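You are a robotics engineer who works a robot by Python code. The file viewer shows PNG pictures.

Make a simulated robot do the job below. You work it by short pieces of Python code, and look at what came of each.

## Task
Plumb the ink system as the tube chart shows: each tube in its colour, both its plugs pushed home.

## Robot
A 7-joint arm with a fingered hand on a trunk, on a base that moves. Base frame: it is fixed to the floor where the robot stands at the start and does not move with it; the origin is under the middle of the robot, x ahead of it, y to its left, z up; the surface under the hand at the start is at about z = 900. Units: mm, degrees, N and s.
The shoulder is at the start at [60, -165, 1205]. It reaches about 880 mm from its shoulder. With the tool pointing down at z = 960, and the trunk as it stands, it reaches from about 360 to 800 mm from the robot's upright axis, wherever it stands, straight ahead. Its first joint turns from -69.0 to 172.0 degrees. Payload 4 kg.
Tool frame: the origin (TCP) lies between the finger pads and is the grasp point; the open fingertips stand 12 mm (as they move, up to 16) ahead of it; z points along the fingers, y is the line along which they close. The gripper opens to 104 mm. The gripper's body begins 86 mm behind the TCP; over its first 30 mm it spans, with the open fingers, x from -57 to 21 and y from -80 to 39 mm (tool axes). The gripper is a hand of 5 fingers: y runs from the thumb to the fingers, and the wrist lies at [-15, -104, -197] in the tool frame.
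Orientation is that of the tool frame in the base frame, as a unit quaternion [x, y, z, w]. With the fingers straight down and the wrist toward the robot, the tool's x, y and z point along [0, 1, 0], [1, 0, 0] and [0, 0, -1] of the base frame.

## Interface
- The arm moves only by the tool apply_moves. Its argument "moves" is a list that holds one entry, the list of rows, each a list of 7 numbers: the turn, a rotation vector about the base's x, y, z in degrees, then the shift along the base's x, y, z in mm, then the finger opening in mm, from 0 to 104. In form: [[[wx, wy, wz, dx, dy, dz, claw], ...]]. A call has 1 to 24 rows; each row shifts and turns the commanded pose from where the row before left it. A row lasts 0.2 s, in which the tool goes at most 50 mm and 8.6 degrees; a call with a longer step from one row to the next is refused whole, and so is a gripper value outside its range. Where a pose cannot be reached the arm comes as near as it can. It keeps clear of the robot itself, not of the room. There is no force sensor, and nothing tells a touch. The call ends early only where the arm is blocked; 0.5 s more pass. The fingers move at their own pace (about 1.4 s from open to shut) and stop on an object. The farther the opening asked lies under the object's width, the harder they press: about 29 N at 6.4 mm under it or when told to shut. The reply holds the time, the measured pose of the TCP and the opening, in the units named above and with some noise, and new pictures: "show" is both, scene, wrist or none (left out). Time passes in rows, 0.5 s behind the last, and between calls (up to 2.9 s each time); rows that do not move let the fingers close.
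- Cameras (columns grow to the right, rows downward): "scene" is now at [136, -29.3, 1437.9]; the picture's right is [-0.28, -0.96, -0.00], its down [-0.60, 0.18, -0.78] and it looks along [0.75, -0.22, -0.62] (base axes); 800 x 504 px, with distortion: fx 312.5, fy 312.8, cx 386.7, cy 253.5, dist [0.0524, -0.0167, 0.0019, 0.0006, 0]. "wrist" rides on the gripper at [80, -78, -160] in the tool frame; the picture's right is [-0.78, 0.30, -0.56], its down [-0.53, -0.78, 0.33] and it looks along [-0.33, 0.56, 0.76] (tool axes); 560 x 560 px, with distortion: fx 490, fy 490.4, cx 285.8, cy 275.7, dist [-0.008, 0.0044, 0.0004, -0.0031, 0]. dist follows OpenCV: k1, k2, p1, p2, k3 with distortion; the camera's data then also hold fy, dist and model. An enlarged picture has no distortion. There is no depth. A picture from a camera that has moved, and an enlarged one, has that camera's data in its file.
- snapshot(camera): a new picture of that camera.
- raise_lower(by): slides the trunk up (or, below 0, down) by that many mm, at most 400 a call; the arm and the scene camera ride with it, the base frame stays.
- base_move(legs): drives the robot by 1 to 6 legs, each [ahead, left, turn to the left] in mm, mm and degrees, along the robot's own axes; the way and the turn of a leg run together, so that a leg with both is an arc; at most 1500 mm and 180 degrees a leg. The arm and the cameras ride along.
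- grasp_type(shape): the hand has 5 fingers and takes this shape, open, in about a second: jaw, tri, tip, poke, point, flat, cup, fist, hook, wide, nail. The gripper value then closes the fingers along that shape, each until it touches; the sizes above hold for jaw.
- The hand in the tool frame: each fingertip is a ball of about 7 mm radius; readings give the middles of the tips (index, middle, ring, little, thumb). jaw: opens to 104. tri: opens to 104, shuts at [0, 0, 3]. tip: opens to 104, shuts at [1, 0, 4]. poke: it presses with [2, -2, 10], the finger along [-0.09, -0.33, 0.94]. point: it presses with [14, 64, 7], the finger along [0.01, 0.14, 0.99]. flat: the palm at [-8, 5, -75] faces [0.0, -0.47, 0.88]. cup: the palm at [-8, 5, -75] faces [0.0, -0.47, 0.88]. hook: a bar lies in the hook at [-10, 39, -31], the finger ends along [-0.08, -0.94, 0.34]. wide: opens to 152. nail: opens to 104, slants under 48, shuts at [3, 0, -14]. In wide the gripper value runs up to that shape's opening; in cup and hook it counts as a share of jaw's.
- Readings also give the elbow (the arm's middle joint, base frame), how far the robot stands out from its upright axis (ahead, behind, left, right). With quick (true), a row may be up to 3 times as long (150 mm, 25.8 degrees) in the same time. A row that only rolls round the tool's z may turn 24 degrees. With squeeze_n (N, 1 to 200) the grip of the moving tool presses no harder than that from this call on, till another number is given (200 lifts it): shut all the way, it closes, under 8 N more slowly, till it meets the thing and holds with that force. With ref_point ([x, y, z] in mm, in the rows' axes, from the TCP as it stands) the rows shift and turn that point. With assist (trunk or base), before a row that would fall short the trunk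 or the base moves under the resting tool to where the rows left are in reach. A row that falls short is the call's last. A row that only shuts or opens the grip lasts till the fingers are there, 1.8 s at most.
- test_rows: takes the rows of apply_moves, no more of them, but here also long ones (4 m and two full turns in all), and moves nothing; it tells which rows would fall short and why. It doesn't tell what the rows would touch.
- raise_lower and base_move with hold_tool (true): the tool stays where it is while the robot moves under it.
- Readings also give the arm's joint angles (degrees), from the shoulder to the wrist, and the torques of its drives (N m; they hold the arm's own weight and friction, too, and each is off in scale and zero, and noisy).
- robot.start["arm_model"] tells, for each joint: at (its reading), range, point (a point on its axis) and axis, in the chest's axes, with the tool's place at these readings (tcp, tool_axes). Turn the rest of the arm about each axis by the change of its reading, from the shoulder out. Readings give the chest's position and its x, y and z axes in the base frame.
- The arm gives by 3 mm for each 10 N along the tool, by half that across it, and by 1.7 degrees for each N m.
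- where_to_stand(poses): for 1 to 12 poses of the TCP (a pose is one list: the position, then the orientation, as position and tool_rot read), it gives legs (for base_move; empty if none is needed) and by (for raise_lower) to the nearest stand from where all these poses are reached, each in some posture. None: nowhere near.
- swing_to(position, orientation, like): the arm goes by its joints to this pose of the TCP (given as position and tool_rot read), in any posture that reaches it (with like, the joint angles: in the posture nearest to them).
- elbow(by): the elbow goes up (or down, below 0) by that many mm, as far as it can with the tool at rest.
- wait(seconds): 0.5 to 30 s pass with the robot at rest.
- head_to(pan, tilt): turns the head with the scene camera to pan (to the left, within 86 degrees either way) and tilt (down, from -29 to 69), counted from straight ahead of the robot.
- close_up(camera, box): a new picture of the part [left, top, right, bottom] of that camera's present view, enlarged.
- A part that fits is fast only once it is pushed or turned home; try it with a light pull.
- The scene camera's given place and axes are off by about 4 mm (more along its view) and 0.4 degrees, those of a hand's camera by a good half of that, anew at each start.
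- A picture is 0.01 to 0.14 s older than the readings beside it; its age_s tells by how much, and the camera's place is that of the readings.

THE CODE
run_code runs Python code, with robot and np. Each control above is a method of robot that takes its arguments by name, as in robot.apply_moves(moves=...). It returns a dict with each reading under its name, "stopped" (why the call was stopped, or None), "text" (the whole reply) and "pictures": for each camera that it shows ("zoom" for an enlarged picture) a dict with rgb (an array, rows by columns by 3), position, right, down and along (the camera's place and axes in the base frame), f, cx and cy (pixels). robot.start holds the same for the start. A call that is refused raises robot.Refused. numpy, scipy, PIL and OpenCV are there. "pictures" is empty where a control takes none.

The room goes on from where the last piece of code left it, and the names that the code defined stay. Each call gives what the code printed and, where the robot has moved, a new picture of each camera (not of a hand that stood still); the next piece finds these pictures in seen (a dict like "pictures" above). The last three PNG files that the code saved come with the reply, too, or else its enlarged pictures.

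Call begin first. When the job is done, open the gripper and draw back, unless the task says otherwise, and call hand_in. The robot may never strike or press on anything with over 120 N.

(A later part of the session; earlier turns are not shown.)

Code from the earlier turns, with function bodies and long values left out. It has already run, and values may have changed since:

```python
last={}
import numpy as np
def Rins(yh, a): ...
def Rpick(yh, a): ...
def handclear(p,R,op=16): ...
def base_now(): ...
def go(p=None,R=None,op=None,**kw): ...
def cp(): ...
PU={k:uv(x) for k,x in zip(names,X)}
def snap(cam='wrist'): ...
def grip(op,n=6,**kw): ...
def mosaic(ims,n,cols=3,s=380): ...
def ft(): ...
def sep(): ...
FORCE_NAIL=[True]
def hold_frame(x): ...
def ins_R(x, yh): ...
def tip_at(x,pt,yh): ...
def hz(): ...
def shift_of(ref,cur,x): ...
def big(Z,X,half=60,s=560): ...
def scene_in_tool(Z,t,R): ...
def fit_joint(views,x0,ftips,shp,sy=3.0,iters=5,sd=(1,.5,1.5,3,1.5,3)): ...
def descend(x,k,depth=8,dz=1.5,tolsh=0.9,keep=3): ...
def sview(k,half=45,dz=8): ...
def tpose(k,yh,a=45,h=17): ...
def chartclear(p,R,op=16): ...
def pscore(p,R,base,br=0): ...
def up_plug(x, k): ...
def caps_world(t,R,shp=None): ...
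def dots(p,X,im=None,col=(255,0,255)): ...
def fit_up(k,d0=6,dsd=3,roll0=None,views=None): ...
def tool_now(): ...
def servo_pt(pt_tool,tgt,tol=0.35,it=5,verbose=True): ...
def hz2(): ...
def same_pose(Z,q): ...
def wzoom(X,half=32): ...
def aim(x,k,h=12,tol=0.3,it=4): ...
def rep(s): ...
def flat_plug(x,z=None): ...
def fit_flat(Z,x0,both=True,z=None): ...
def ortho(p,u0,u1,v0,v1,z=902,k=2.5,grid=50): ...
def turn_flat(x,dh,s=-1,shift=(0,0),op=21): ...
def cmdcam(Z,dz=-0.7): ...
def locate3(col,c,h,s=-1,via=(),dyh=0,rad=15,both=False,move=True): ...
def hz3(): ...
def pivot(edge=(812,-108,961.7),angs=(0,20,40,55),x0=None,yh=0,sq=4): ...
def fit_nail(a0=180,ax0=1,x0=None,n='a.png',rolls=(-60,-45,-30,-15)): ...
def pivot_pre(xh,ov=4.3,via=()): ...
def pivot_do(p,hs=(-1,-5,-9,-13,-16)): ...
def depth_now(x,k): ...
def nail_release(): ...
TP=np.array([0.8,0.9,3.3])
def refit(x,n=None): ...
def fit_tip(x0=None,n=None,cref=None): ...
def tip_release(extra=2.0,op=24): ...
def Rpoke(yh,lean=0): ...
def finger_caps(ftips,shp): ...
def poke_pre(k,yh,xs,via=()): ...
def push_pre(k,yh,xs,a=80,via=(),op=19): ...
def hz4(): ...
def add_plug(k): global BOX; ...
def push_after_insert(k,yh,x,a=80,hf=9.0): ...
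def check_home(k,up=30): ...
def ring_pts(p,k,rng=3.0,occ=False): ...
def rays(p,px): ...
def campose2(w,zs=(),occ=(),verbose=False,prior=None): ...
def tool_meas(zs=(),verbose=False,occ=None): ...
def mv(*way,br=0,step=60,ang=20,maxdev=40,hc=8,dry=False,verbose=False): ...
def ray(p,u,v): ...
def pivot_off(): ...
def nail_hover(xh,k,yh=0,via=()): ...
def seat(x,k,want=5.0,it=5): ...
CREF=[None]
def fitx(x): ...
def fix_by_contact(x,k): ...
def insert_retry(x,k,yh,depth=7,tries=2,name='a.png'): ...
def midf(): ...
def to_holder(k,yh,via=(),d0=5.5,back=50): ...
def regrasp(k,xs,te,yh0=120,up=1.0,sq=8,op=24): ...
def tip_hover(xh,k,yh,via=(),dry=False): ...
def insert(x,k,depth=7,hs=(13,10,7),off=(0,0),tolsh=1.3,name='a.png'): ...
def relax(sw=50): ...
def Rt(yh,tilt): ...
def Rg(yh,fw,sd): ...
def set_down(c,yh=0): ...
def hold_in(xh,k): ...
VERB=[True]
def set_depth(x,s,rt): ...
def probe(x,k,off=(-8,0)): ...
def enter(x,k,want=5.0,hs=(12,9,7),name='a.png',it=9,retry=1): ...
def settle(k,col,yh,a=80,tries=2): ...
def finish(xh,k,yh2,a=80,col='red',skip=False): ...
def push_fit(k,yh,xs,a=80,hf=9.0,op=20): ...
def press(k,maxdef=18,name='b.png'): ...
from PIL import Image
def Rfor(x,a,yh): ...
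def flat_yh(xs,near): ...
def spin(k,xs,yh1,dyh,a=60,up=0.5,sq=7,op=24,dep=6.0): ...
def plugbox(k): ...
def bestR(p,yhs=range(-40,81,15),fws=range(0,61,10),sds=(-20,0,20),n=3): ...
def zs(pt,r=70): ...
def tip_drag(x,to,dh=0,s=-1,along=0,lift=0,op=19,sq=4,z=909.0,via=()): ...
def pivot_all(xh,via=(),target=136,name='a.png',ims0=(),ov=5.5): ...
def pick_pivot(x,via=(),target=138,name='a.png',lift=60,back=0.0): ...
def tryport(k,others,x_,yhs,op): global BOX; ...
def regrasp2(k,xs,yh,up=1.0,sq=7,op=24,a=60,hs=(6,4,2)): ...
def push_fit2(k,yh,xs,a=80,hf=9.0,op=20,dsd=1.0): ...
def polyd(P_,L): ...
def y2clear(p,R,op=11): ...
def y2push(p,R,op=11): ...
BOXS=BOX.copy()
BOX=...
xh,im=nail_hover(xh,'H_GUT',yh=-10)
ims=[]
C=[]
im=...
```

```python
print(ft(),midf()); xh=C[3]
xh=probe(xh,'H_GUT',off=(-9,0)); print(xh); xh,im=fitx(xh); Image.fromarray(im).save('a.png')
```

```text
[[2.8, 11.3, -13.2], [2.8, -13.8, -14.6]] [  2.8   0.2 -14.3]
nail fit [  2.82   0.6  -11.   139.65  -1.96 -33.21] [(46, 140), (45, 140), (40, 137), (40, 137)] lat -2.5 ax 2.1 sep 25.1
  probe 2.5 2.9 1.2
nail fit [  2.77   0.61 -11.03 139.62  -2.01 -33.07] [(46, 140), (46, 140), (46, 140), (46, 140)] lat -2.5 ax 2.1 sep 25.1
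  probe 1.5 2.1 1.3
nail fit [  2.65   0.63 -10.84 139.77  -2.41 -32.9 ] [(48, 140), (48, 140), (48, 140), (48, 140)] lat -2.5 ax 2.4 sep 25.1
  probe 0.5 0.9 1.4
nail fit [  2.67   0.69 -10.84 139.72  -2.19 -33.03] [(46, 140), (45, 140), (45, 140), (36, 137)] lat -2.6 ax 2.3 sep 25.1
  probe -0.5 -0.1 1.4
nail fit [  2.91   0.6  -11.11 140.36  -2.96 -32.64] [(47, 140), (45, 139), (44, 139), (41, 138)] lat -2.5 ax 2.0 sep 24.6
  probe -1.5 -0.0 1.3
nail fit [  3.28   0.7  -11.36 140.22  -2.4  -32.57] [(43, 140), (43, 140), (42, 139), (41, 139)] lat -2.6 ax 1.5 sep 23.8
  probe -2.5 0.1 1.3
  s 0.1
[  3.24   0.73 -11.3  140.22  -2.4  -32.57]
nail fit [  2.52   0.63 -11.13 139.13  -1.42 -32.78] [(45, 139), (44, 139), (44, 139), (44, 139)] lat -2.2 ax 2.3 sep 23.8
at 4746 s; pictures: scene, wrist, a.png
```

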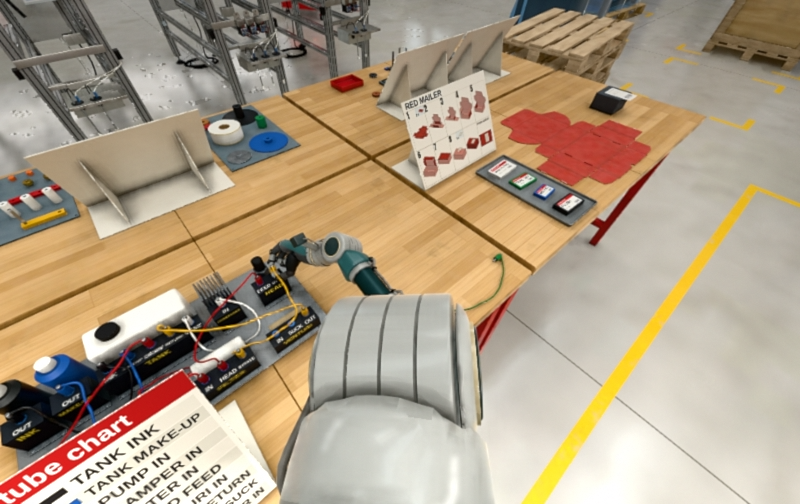

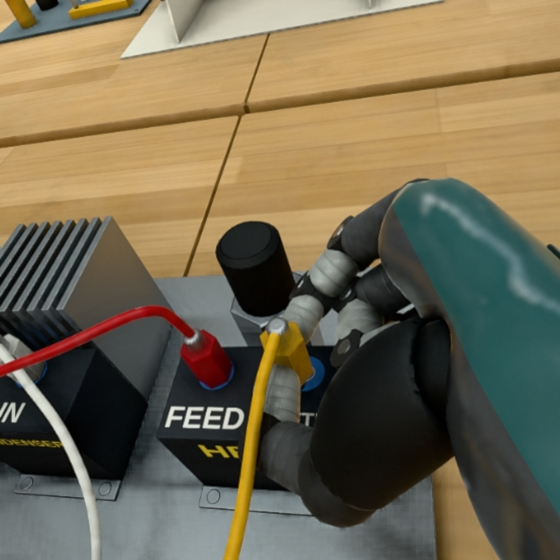

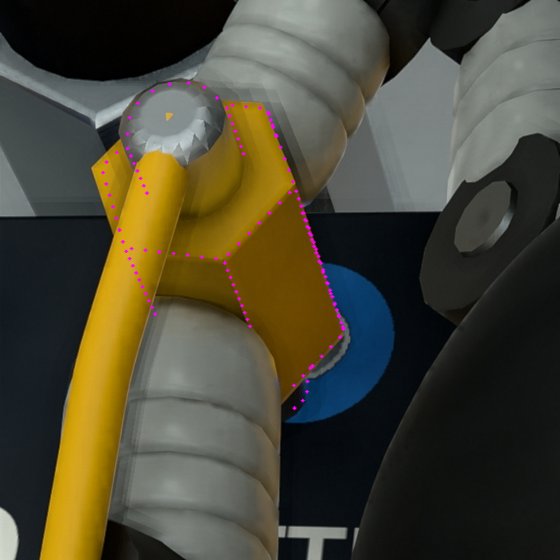

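```python
p,R=tip_at(xh,PU['H_GUT']+[0,0,13],-10); go(p,R,step=4)
xh,ok=enter(xh,'H_GUT',retry=0); print(ok,sep())
```

```text
bias [-0.98 -0.53 -0.9 ] sd [0.51 0.25 0.33] n 0.9 tilt [0.11 0.07]
  h 4 [-0.14  1.13  6.12] 0
nail fit [  2.63   0.72 -11.23 140.63  -0.45 -33.89] [(45, 141), (44, 139), (43, 139), (42, 140)] lat -2.3 ax 2.1 sep 23.8
  tip [ 0.46 -0.48 -2.11] depth 1.9 tilt [ 0.8 -1.7] slip 0.2 defl -0.4 0.6
nail fit [  2.4    0.75 -10.98 139.01   0.21 -32.74] [(45, 139), (45, 139), (45, 139), (41, 140)] lat -2.2 ax 2.5 sep 23.8
  tip [ 1.68  0.83 -2.56] depth 0.7 tilt [ 1.7 -0.2] slip -0.2 defl 0.9 0
nail fit [  2.68   0.84 -11.14 137.81   0.48 -31.14] [(43, 138), (43, 138), (42, 139), (41, 139)] lat -2.3 ax 2.2 sep 23.5
  tip [ 1.7   0.03 -3.64] depth 2.0 tilt [2.3 0.9] slip 0.1 defl 0.9 0.7
nail fit [  3.25   0.72 -11.69 138.78  -2.08 -31.48] [(47, 139), (46, 139), (45, 138), (45, 139)] lat -2.3 ax 1.4 sep 23.5
  tip [ 0.71 -0.52 -3.31] depth 2.8 tilt [-0.3  0.4] slip 0.9 defl 1.9 0.7
nail fit [  3.06   0.72 -11.47 137.85  -1.55 -30.82] [(42, 138), (40, 138), (39, 138), (35, 138)] lat -2.3 ax 1.7 sep 23.5
  tip [ 0.82 -0.65 -3.48] depth 3.0 tilt [0.3 1.2] slip 0.6 defl 3.4 0.9
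nail fit [  3.29   0.62 -11.67 137.94  -1.43 -30.56] [(42, 138), (42, 138), (42, 138), (39, 137)] lat -2.3 ax 1.4 sep 23.5
  tip [ 1.3   0.69 -6.32] depth 4.7 tilt [0.4 1. ] slip 0.9 defl 1.6 0.3
nail fit [  3.22   0.73 -11.42 137.53  -1.27 -29.89] [(40, 138), (39, 138), (38, 138), (35, 136)] lat -2.4 ax 1.6 sep 23.3
  tip [ 1.31  0.05 -6.6 ] depth 5.4 tilt [0.6 1.5] slip 0.7 defl 3.0 0.8
True 23.299999999999997
at 4754 s; pictures: scene, wrist, a.png
```

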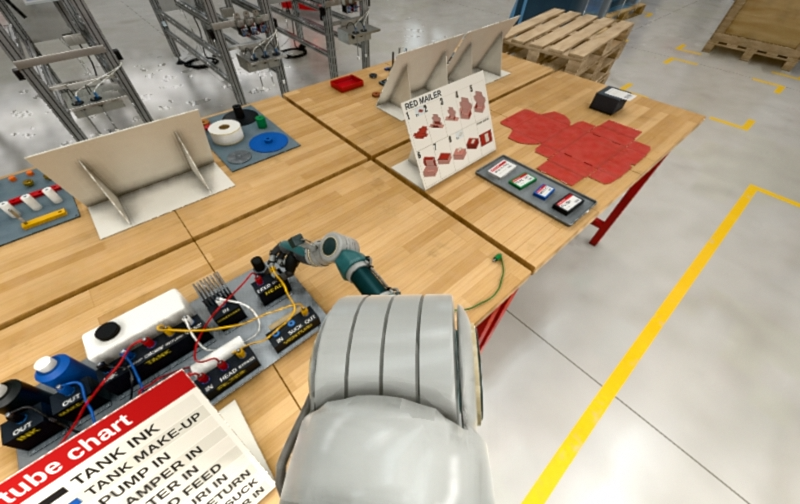

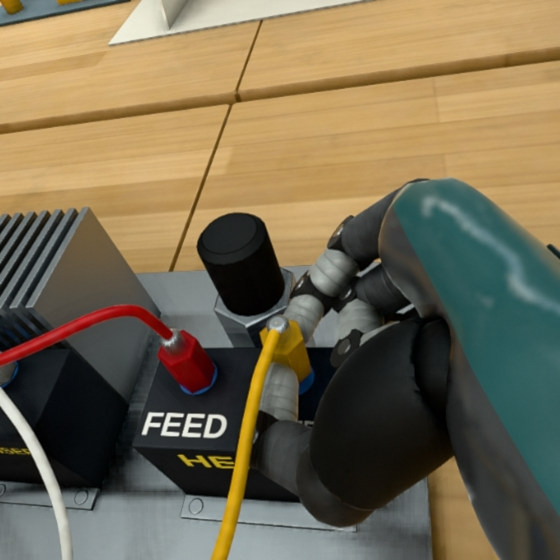

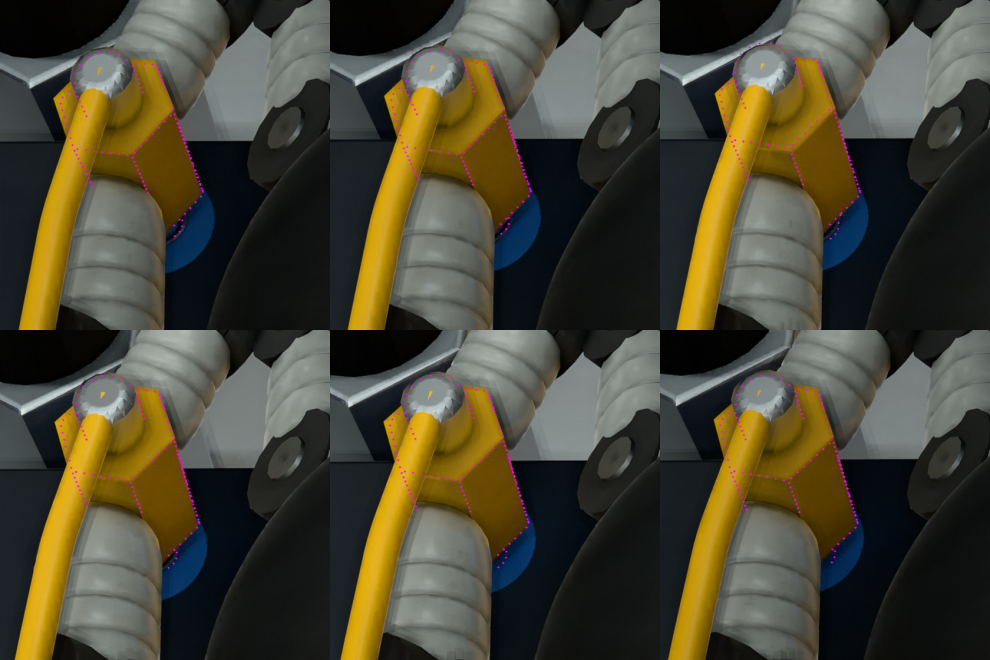

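```python
go(cp()+[0,0,2]); grip(17,5); grip(24,4); go(cp()+[-3,-22,2],step=4); ims=[snap()['rgb']]; go(cp()+[-3,-22,6],step=8); go(cp()+[0,-15,55],step=15); ims.append(snap()['rgb'])
mosaic(ims,'a.png',s=500); Image.fromarray(zs([760,-30,960],110)).save('b.png')
```

```text
at 4762 s; pictures: scene, wrist, a.png, b.png
```

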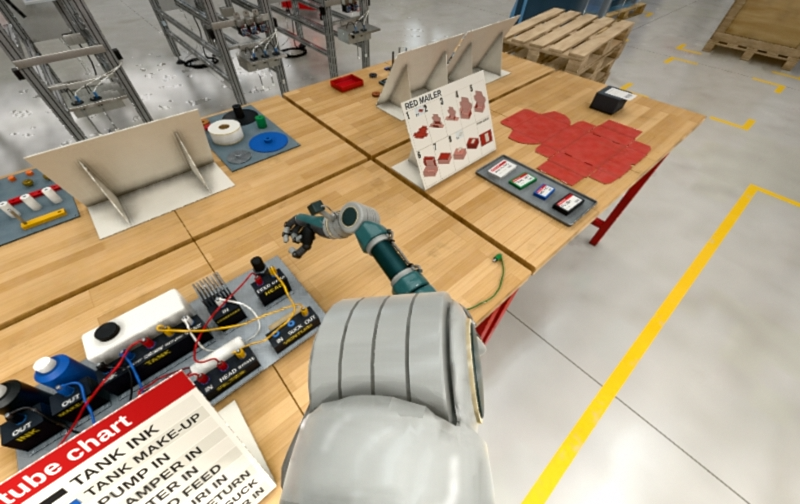

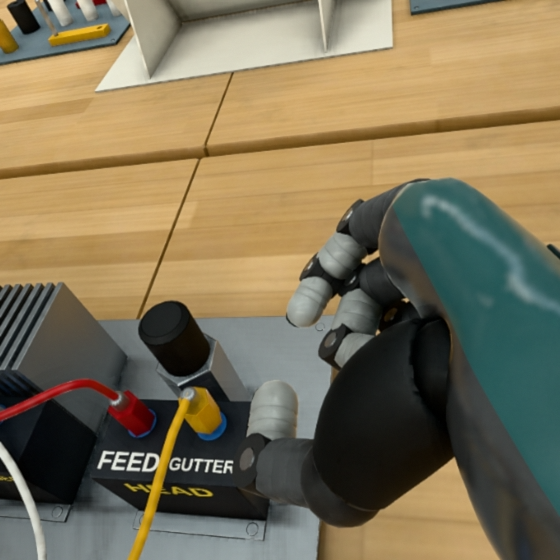

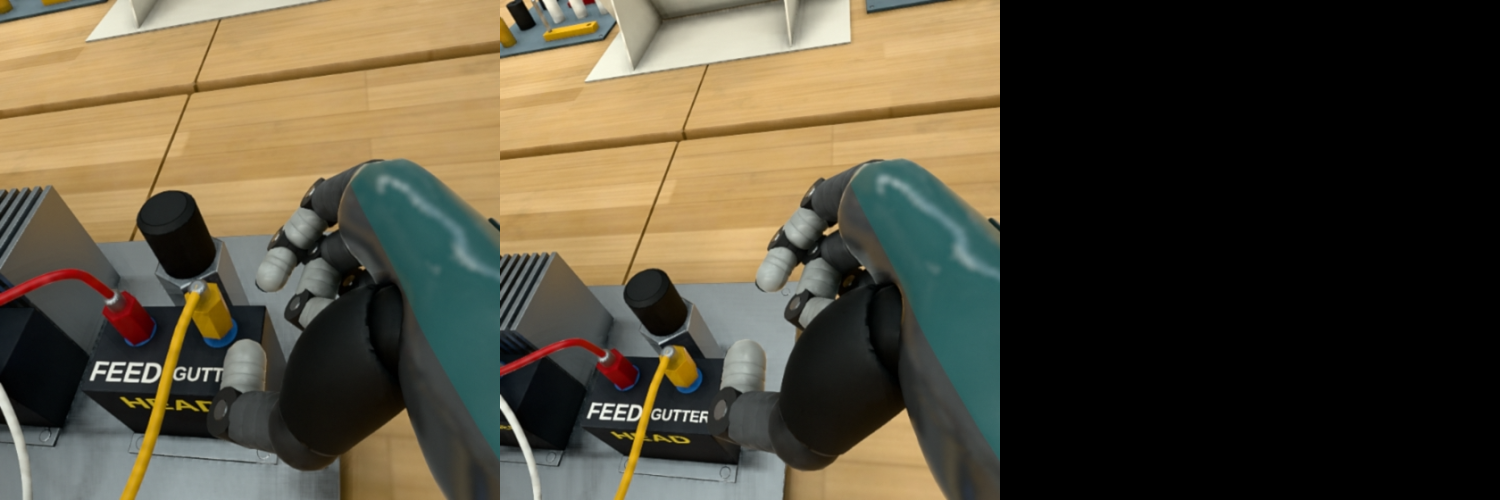

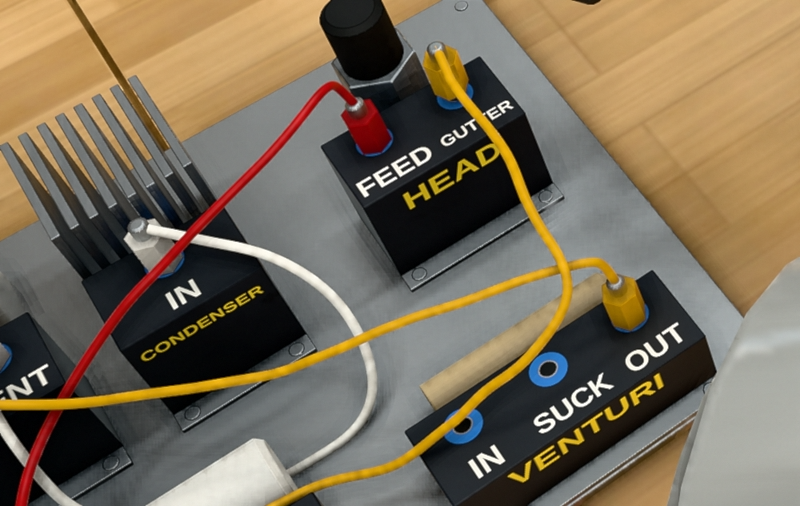

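```python
xs,te,im=to_holder('H_GUT',110,via=[([790,-160,1080.],Rpick(30,0)),([770,-120,1085.],Rins(85,65))]); Image.fromarray(im).save('a.png'); print(flat_yh(xs,115))
```

```text
plan n 10 cost 38 dev 1 clear 62 minjm 34 qend [ -27.   45.   46.   92.   92.  -77. -107.]
standing H_GUT [ 0.17 -0.05  5.53  0.09  1.38 36.03] [51, 49, 49, 48] rings 2.5 tool err [-1.78 -1.77 -1.94]
113.96834318399027
at 4775 s; pictures: scene, wrist, a.png
```

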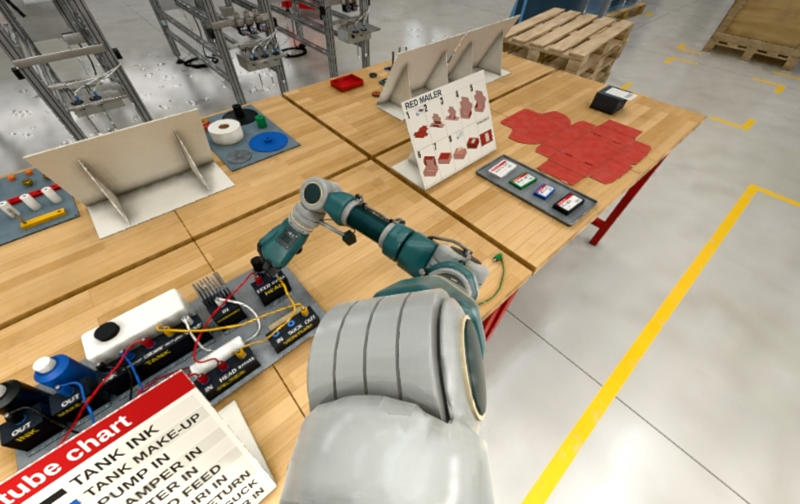

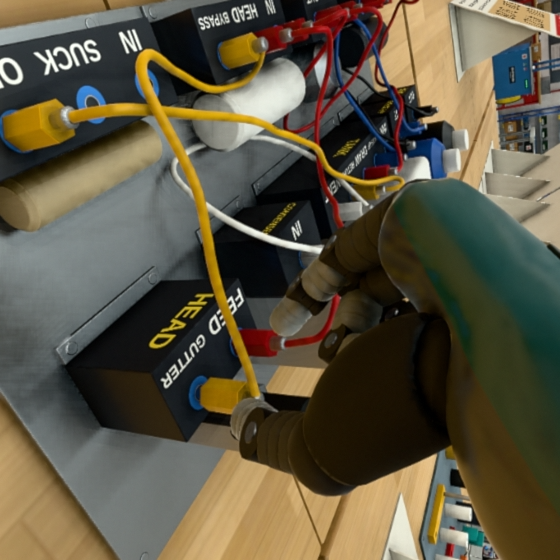

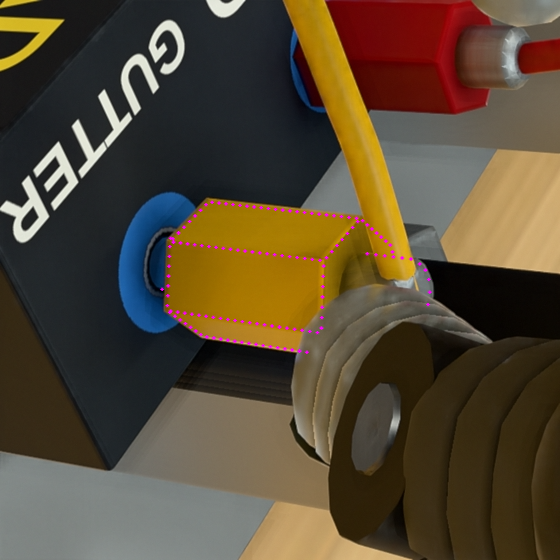

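```python
k='H_GUT'; yh=114; R=Rins(yh,60); c0=PU[k]+[0,0,17.5]; ims=[]
go(c0+[-6,-2,48]-R@TP,R,step=8); ims.append(snap()['rgb']); grip(24,3)
go(c0+[0,0,25]-R@TP,R,step=5); ims.append(snap()['rgb']); go(c0+[0,0,9]-R@TP,R,step=4); ims.append(snap()['rgb']); mosaic(ims,'a.png',s=450)
xs,te,im=fit_up(k,d0=5.5); Image.fromarray(im).save('b.png'); print(flat_yh(xs,115))
```

```text
standing H_GUT [-0.06 -0.12  5.52 -0.42  1.11 36.29] [76, 75, 74, 73] rings 2.8 tool err [ 1.08 -0.58 -1.29]
113.71386354224813
at 4780 s; pictures: scene, wrist, a.png, b.png
```

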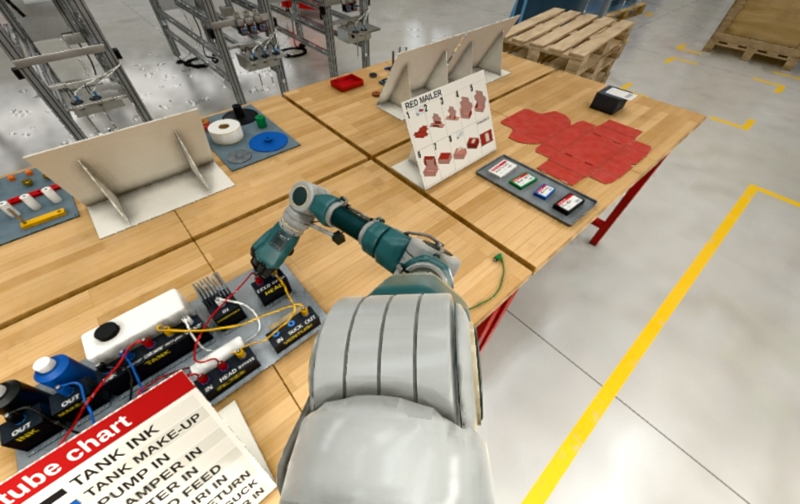

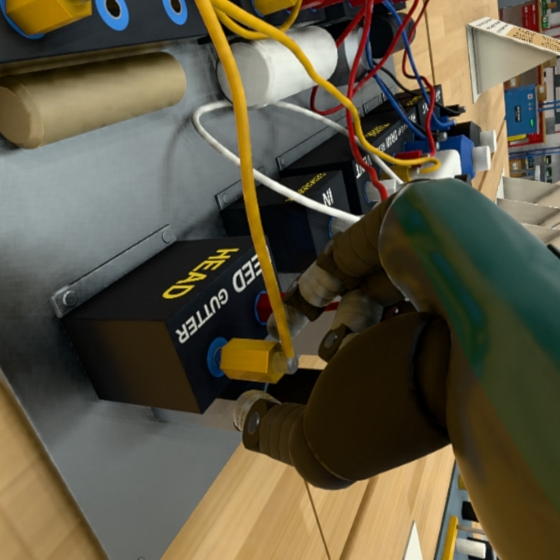

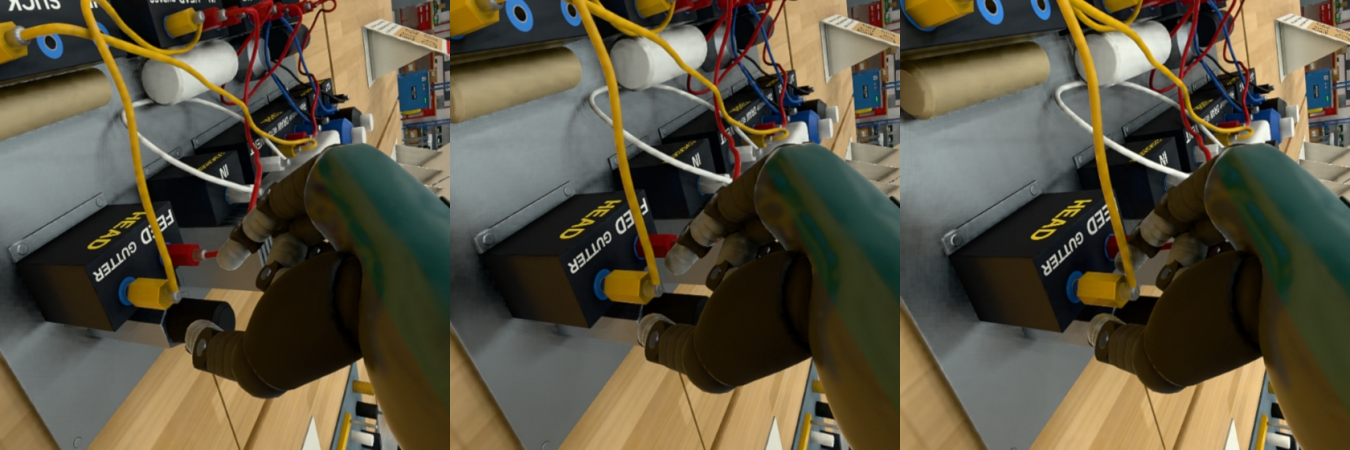

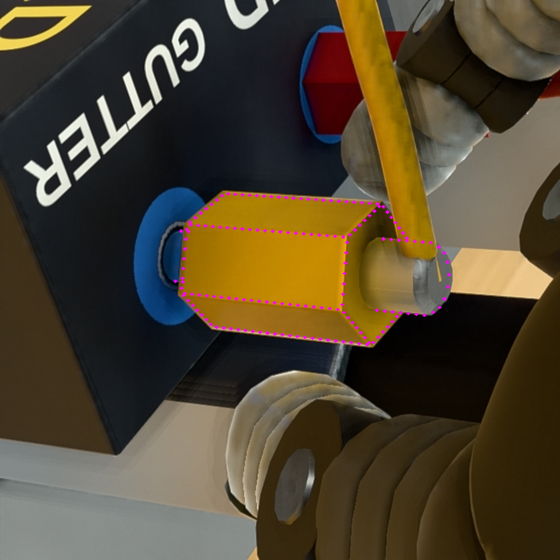

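```python
xh,ims=regrasp2(k,xs,114,sq=8); mosaic(ims,'a.png',s=420); print(xh)
```

```text
standing H_GUT [ 0.11  0.08  5.41  0.1   1.65 36.24] [80, 79, 75, 74] rings 2.3 tool err [ 0.58 -0.41 -1.29]
 off [ 0.35 -0.27  0.  ]
 yh 114 b [ 0.97 -0.74 -0.7 ] 3 sep 24.6 23.8 11.2
tip fit [ 1.14  0.62  4.01 58.81 -0.74 29.9 ] [(69, 59), (67, 59), (67, 59), (63, 59), (60, 59)] ax 0.8 sep 23.8
 out [-1.42 -1.04 14.48] [-0.87 -1.07] 3.2
[ 1.14  0.62  4.01 58.81 -0.74 29.9 ]
at 4790 s; pictures: scene, wrist, a.png
```

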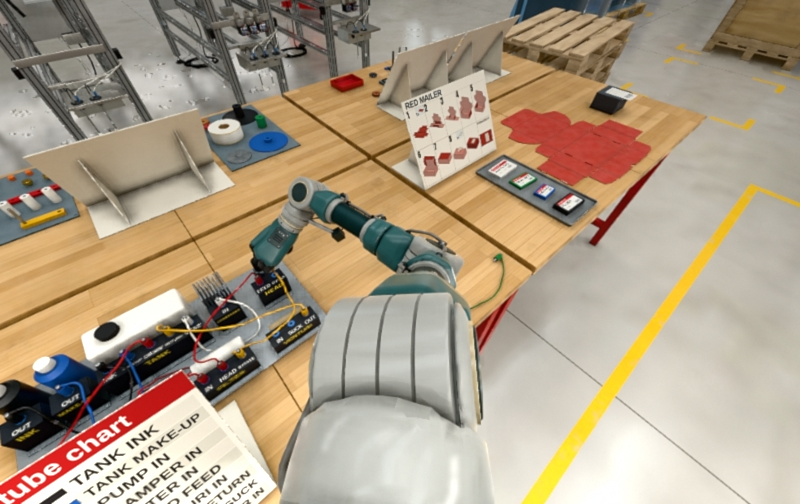

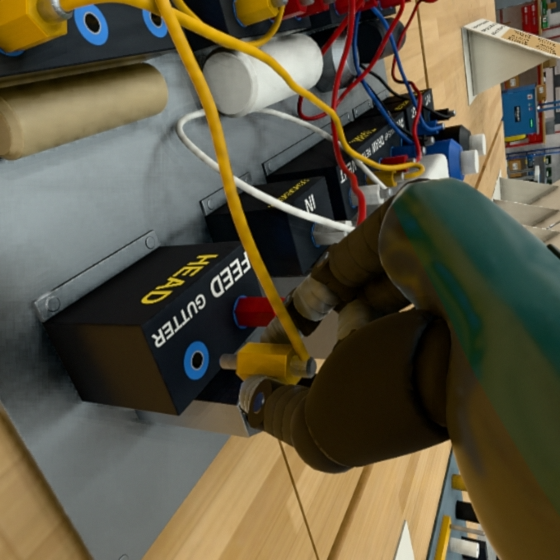

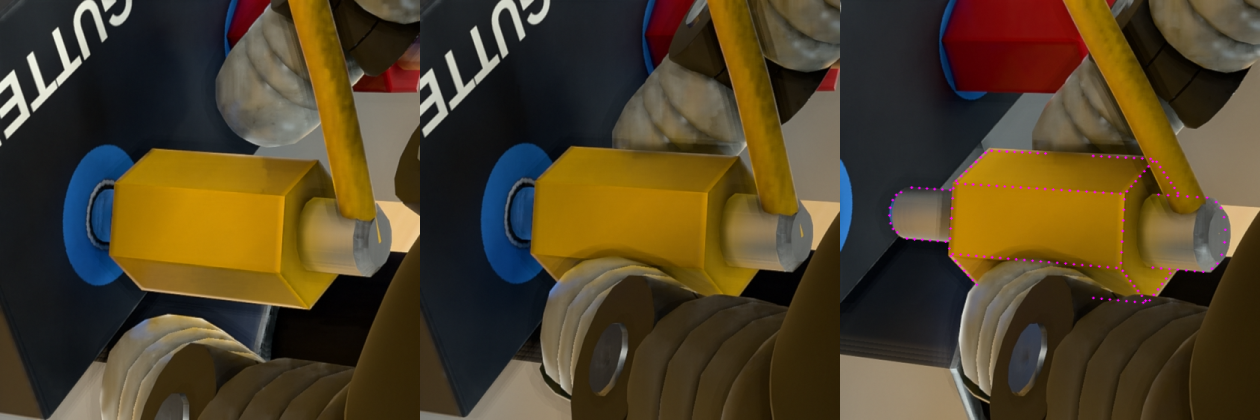

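```python
go(cp()+[-5,0,35],step=10); CREF[0]=None
mv(([770,-85,1100.],ins_R(xh,112)),([690,-80,1130.],ins_R(xh,108)),([610,-60,1100.],ins_R(xh,105)))
ims=[zs([660,0,960],130)]
mv(([615,-40,1020.],ins_R(xh,105))); ims.append(zs([660,0,960],130)); print(sep())
Image.fromarray(ims[0]).save('a.png'); Image.fromarray(ims[1]).save('b.png')
```

```text
plan n 6 cost 37 dev 1 clear 46 minjm 12 qend [-44.  23.  56. 132.  84. -75. -90.]
plan n 2 cost 14 dev 1 clear 76 minjm 16 qend [-41.  21.  43. 124.  77. -67. -97.]
22.700000000000003
at 4800 s; pictures: scene, wrist, a.png, b.png
```

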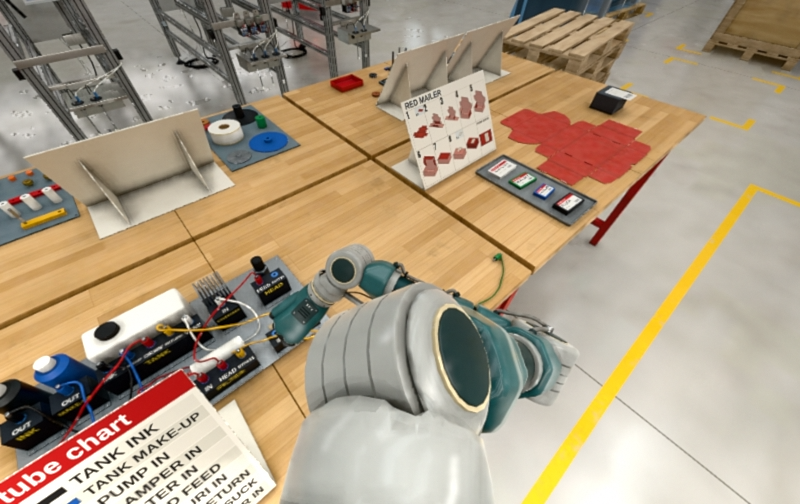

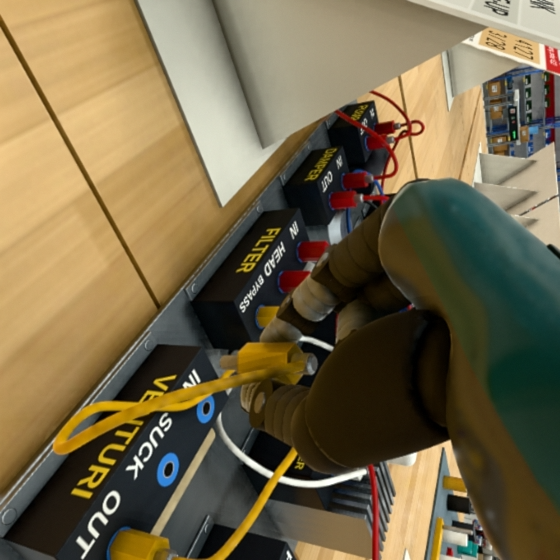

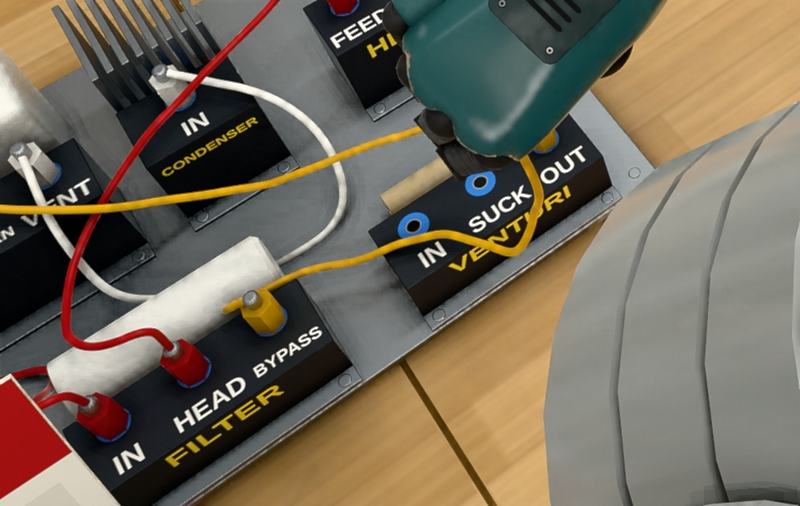

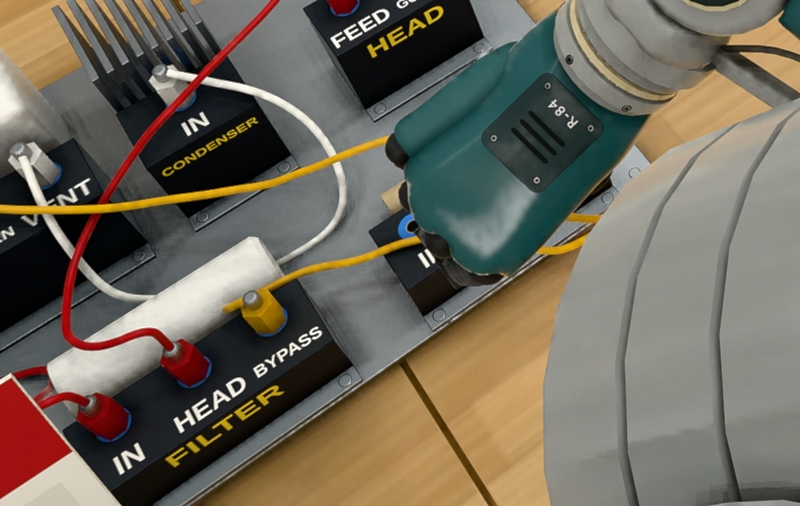

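```python
for w in ([540,-40,1060.],[500,-20,1020.],[480,0,990.]): print(pscore(w,ins_R(xh,120),base_now()),pscore(w,ins_R(xh,140),base_now()),handclear(np.array(w),ins_R(xh,130),12).min().round())
mv(([560,-30,1100.],ins_R(xh,120)),([520,0,1070.],ins_R(xh,130)),dry=True)
```

```text
10.531851920104486 14.965002799816915 127.0
9.199987649657487 14.300698187837995 110.0
10.3990724877099 15.37355670477783 80.0
plan n 3 cost 78 dev 1 clear 86 minjm 7 qend [ -48.   23.   44.  137.   87.  -78. -106.]
at 4800 s; pictures: none, as the robot has not moved
```

```python
mv(([590,-40,1130.],ins_R(xh,118)),([545,0,1110.],ins_R(xh,130)),([535,25,1060.],ins_R(xh,135)))
Image.fromarray(zs([640,0,950],130)).save('a.png'); print(sep())
```

```text
plan n 5 cost 120 dev 2 clear 66 minjm 7 qend [ -40.   27.   38.  133.   85.  -81. -106.]
22.700000000000003
at 4806 s; pictures: scene, wrist, a.png
```

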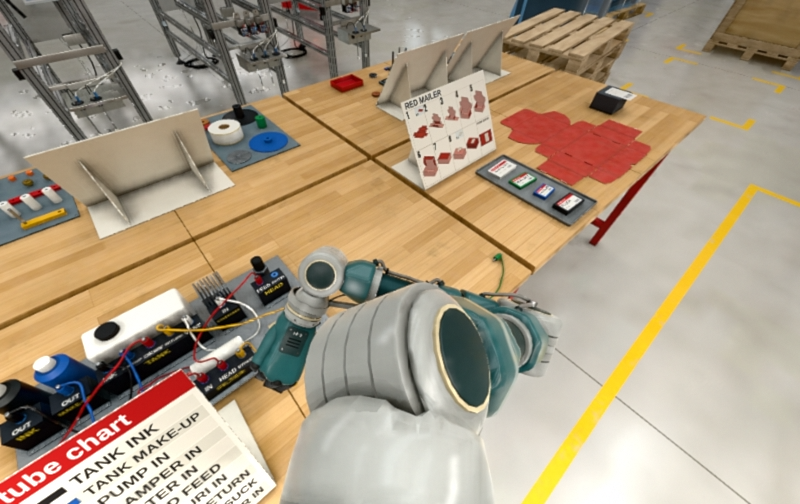

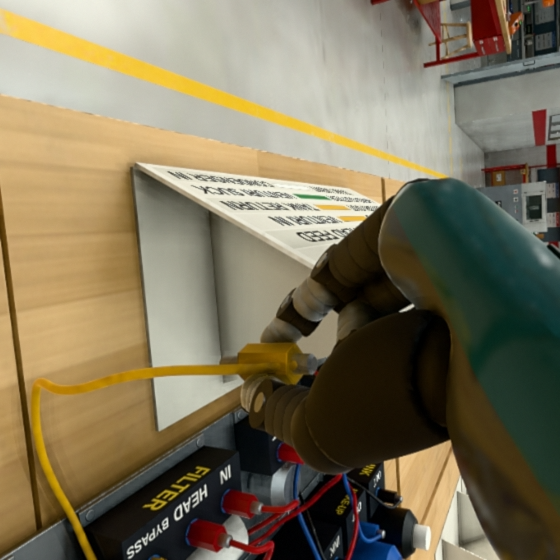

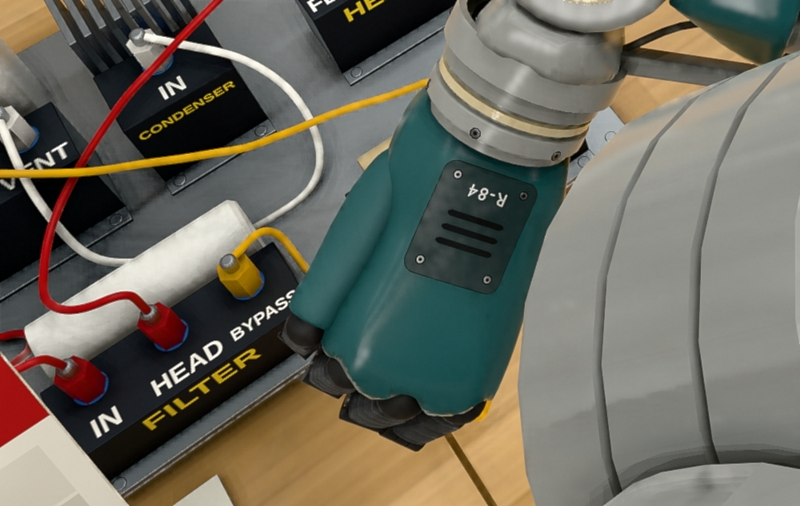

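```python
mv(([555,0,990.],ins_R(xh,125)),([610,-12,985.],ins_R(xh,115)))
p,R=tip_at(xh,PU['V_IN']+[0,0,20],105); mv((p+[-25,0,0],R)); go(p,R,step=6); xh,im=fitx(xh); Image.fromarray(im).save('a.png'); Image.fromarray(zs([640,0,950],130)).save('b.png')
```

```text
plan n 3 cost 15 dev 1 clear 49 minjm 16 qend [ -35.   20.   38.  118.   77.  -72. -108.]
plan n 1 cost 3 dev 1 clear 38 minjm 30 qend [ -30.   20.   38.  114.   71.  -68. -100.]
tip fit [ 1.02  0.88  3.47 58.5  -4.03 30.02] [(67, 58), (66, 59), (65, 60)] ax 0.3 sep 22.7
at 4811 s; pictures: scene, wrist, a.png, b.png
```

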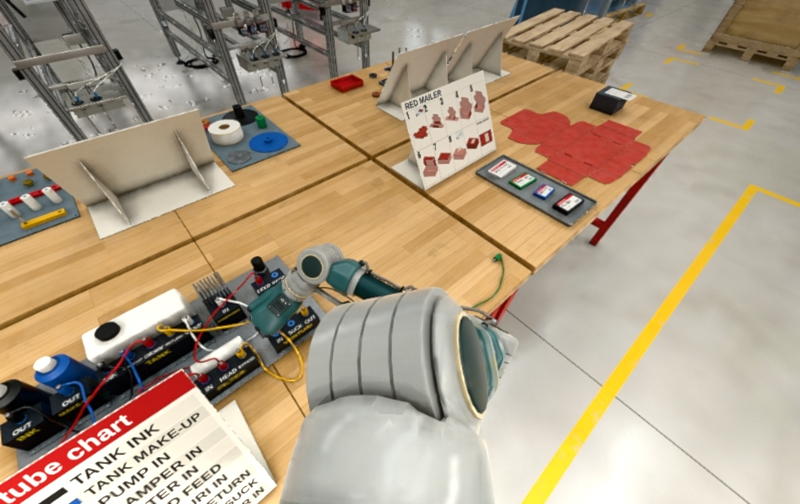

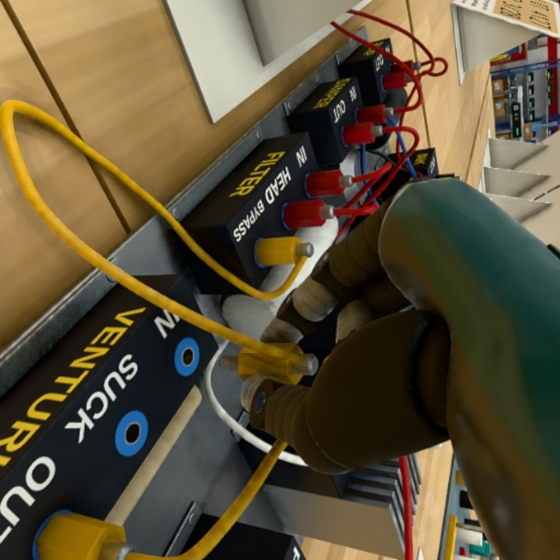

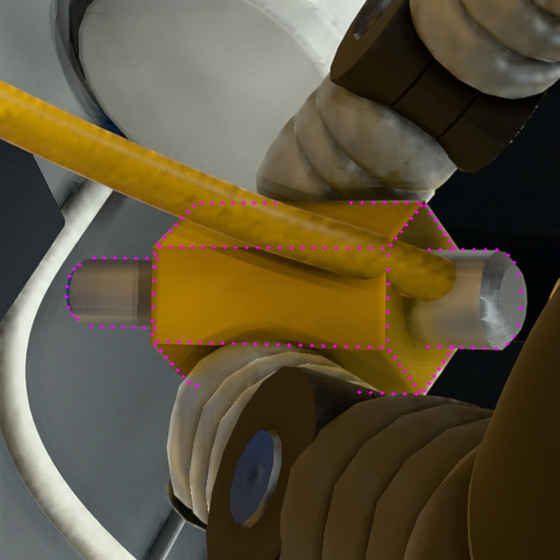

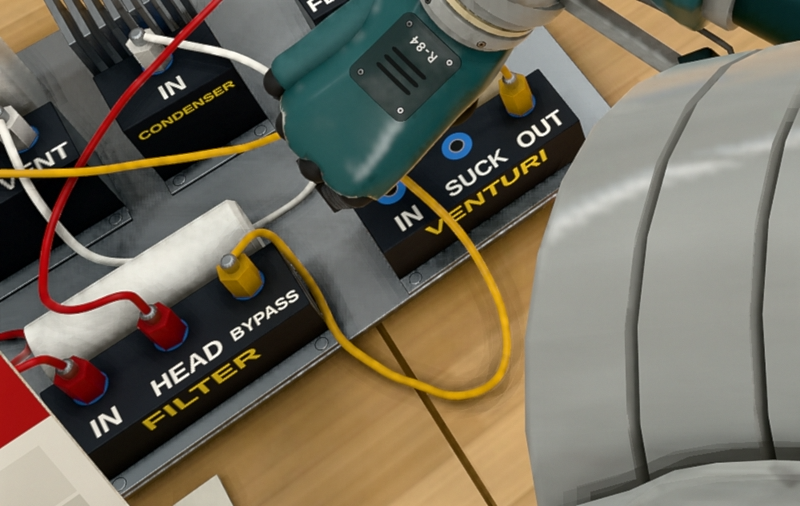

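```python
p,R=tip_at(xh,PU['V_IN']+[0,0,15],105); go(p,R,step=5); xh,im=fitx(xh); VERB[0]=False
xh,ok=enter(xh,'V_IN',want=4.5,retry=0); print(ok,sep(),xh)
```

```text
tip fit [ 1.01  0.86  3.49 58.42 -4.11 30.35] [(71, 58), (71, 59), (70, 59)] ax 0.3 sep 22.7
 bias [-0.29 -1.39 -1.06] sd [0.47 0.22 0.32] n 2.4 tilt [0.03 0.02]
  h 4 [-0.11  0.12  5.71] 2.0
  tip [-0.79 -0.84 -0.25] depth 0.8 tilt [-1.5 -1. ] slip 0.3 defl 1.3 2.0
  tip [-0.87 -0.68 -1.37] depth 1.8 tilt [-4.1 -2.1] slip 0.5 defl 1.3 1.9
  tip [-0.7  -0.6  -1.44] depth 1.8 tilt [-1.4  0.1] slip 0.5 defl 1.8 1.6
  tip [-1.78 -1.39 -1.8 ] depth 2.8 tilt [-1.5 -2.2] slip 0.6 defl 2.8 2.0
  tip [-2.11 -1.67 -2.47] depth 3.6 tilt [-1.  -1.5] slip 0.4 defl 3.7 1.9
  tip [-1.49 -0.25 -4.04] depth 4.7 tilt [3.3 1.9] slip 0.7 defl 3.2 2.2
True 24.6 [ 0.56  0.78  2.88 61.91 -3.1  25.18]
at 4818 s; pictures: scene, wrist, a.png
```

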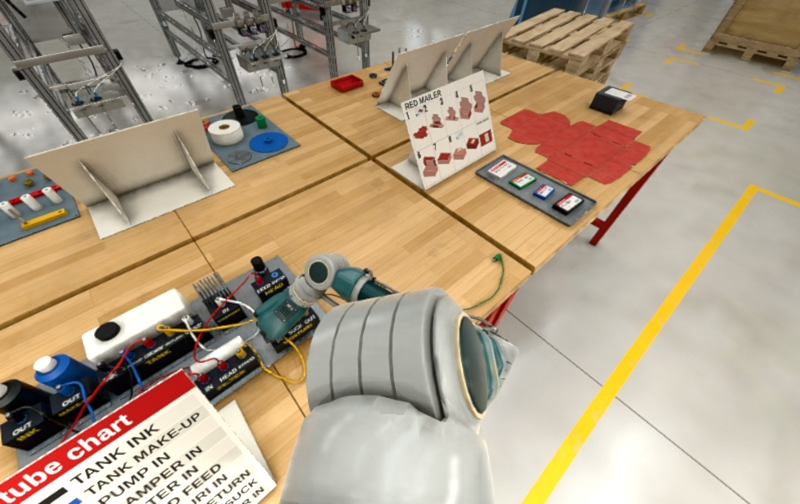

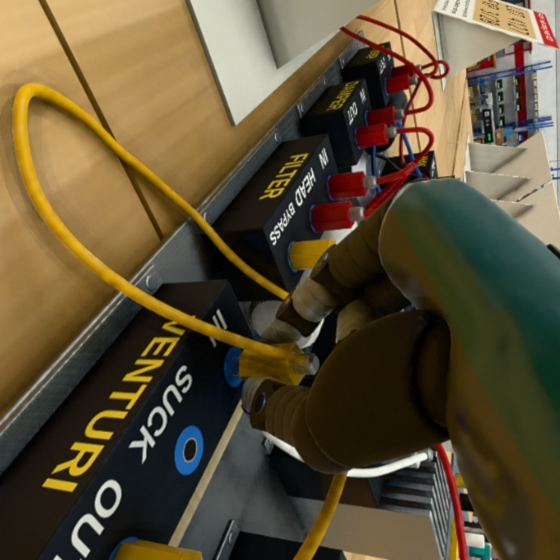

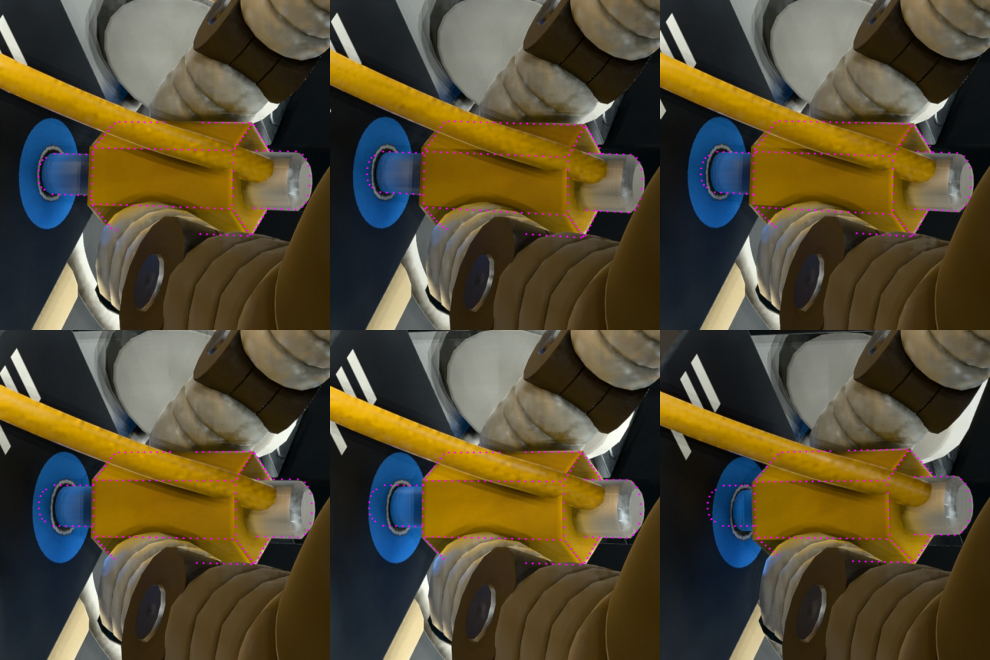

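```python
print(finish(xh,'V_IN',100,80,'yellow',skip=True))
```

```text
standing V_IN [-0.04 -0.19  5.99  1.05 -2.32 43.37] [63, 63, 62, 61] rings 2.3 tool err [ 0.89 -0.17 -0.01]
 bias [ 0.42 -1.44 -0.1 ] 3
standing V_IN [-0.18  0.27  5.97  0.89 -1.56 41.79] [48, 48, 47, 46] rings 2.5 tool err [ 0.26 -1.2   0.66]
  ferrule x 0.2 y 0.4
 press sep 17.9 8.8
   -3 [-0.1  1.4 14.7] 2.3 defl 2.6 F 5.3 17.9
   -5.5 [-0.1  1.3 14.5] 2.3 defl 4.9 F 5.3 17.9
   -8 [-0.4  0.3 13.1] 2.4 defl 6.1 F 10.1 17.9
   -10 [-0.1 -0.1 10.7] 2.4 defl 5.6 F 9.7 17.6
   -12 [0.1 0.3 8.7] 1.9 defl 5.6 F 11.4 17.6
   -14 [-0.3  0.5  8.7] 2.1 defl 7.6 F 10.8 16.9
   -16 [0.4 1.1 7.9] 2.2 defl 8.9 F 13.2 16.9
   -18 [0.3 1.1 8. ] 2.1 defl 10.9 F 20.8 16.9
home True
standing V_IN [-0.07  0.13 10.99  0.56  0.57 42.03] [64, 64, 64, 61] rings 2.4 tool err [-0.38 -1.72  0.28]
DONE V_IN
True
at 4843 s; pictures: scene, wrist, b.png, c.png
```

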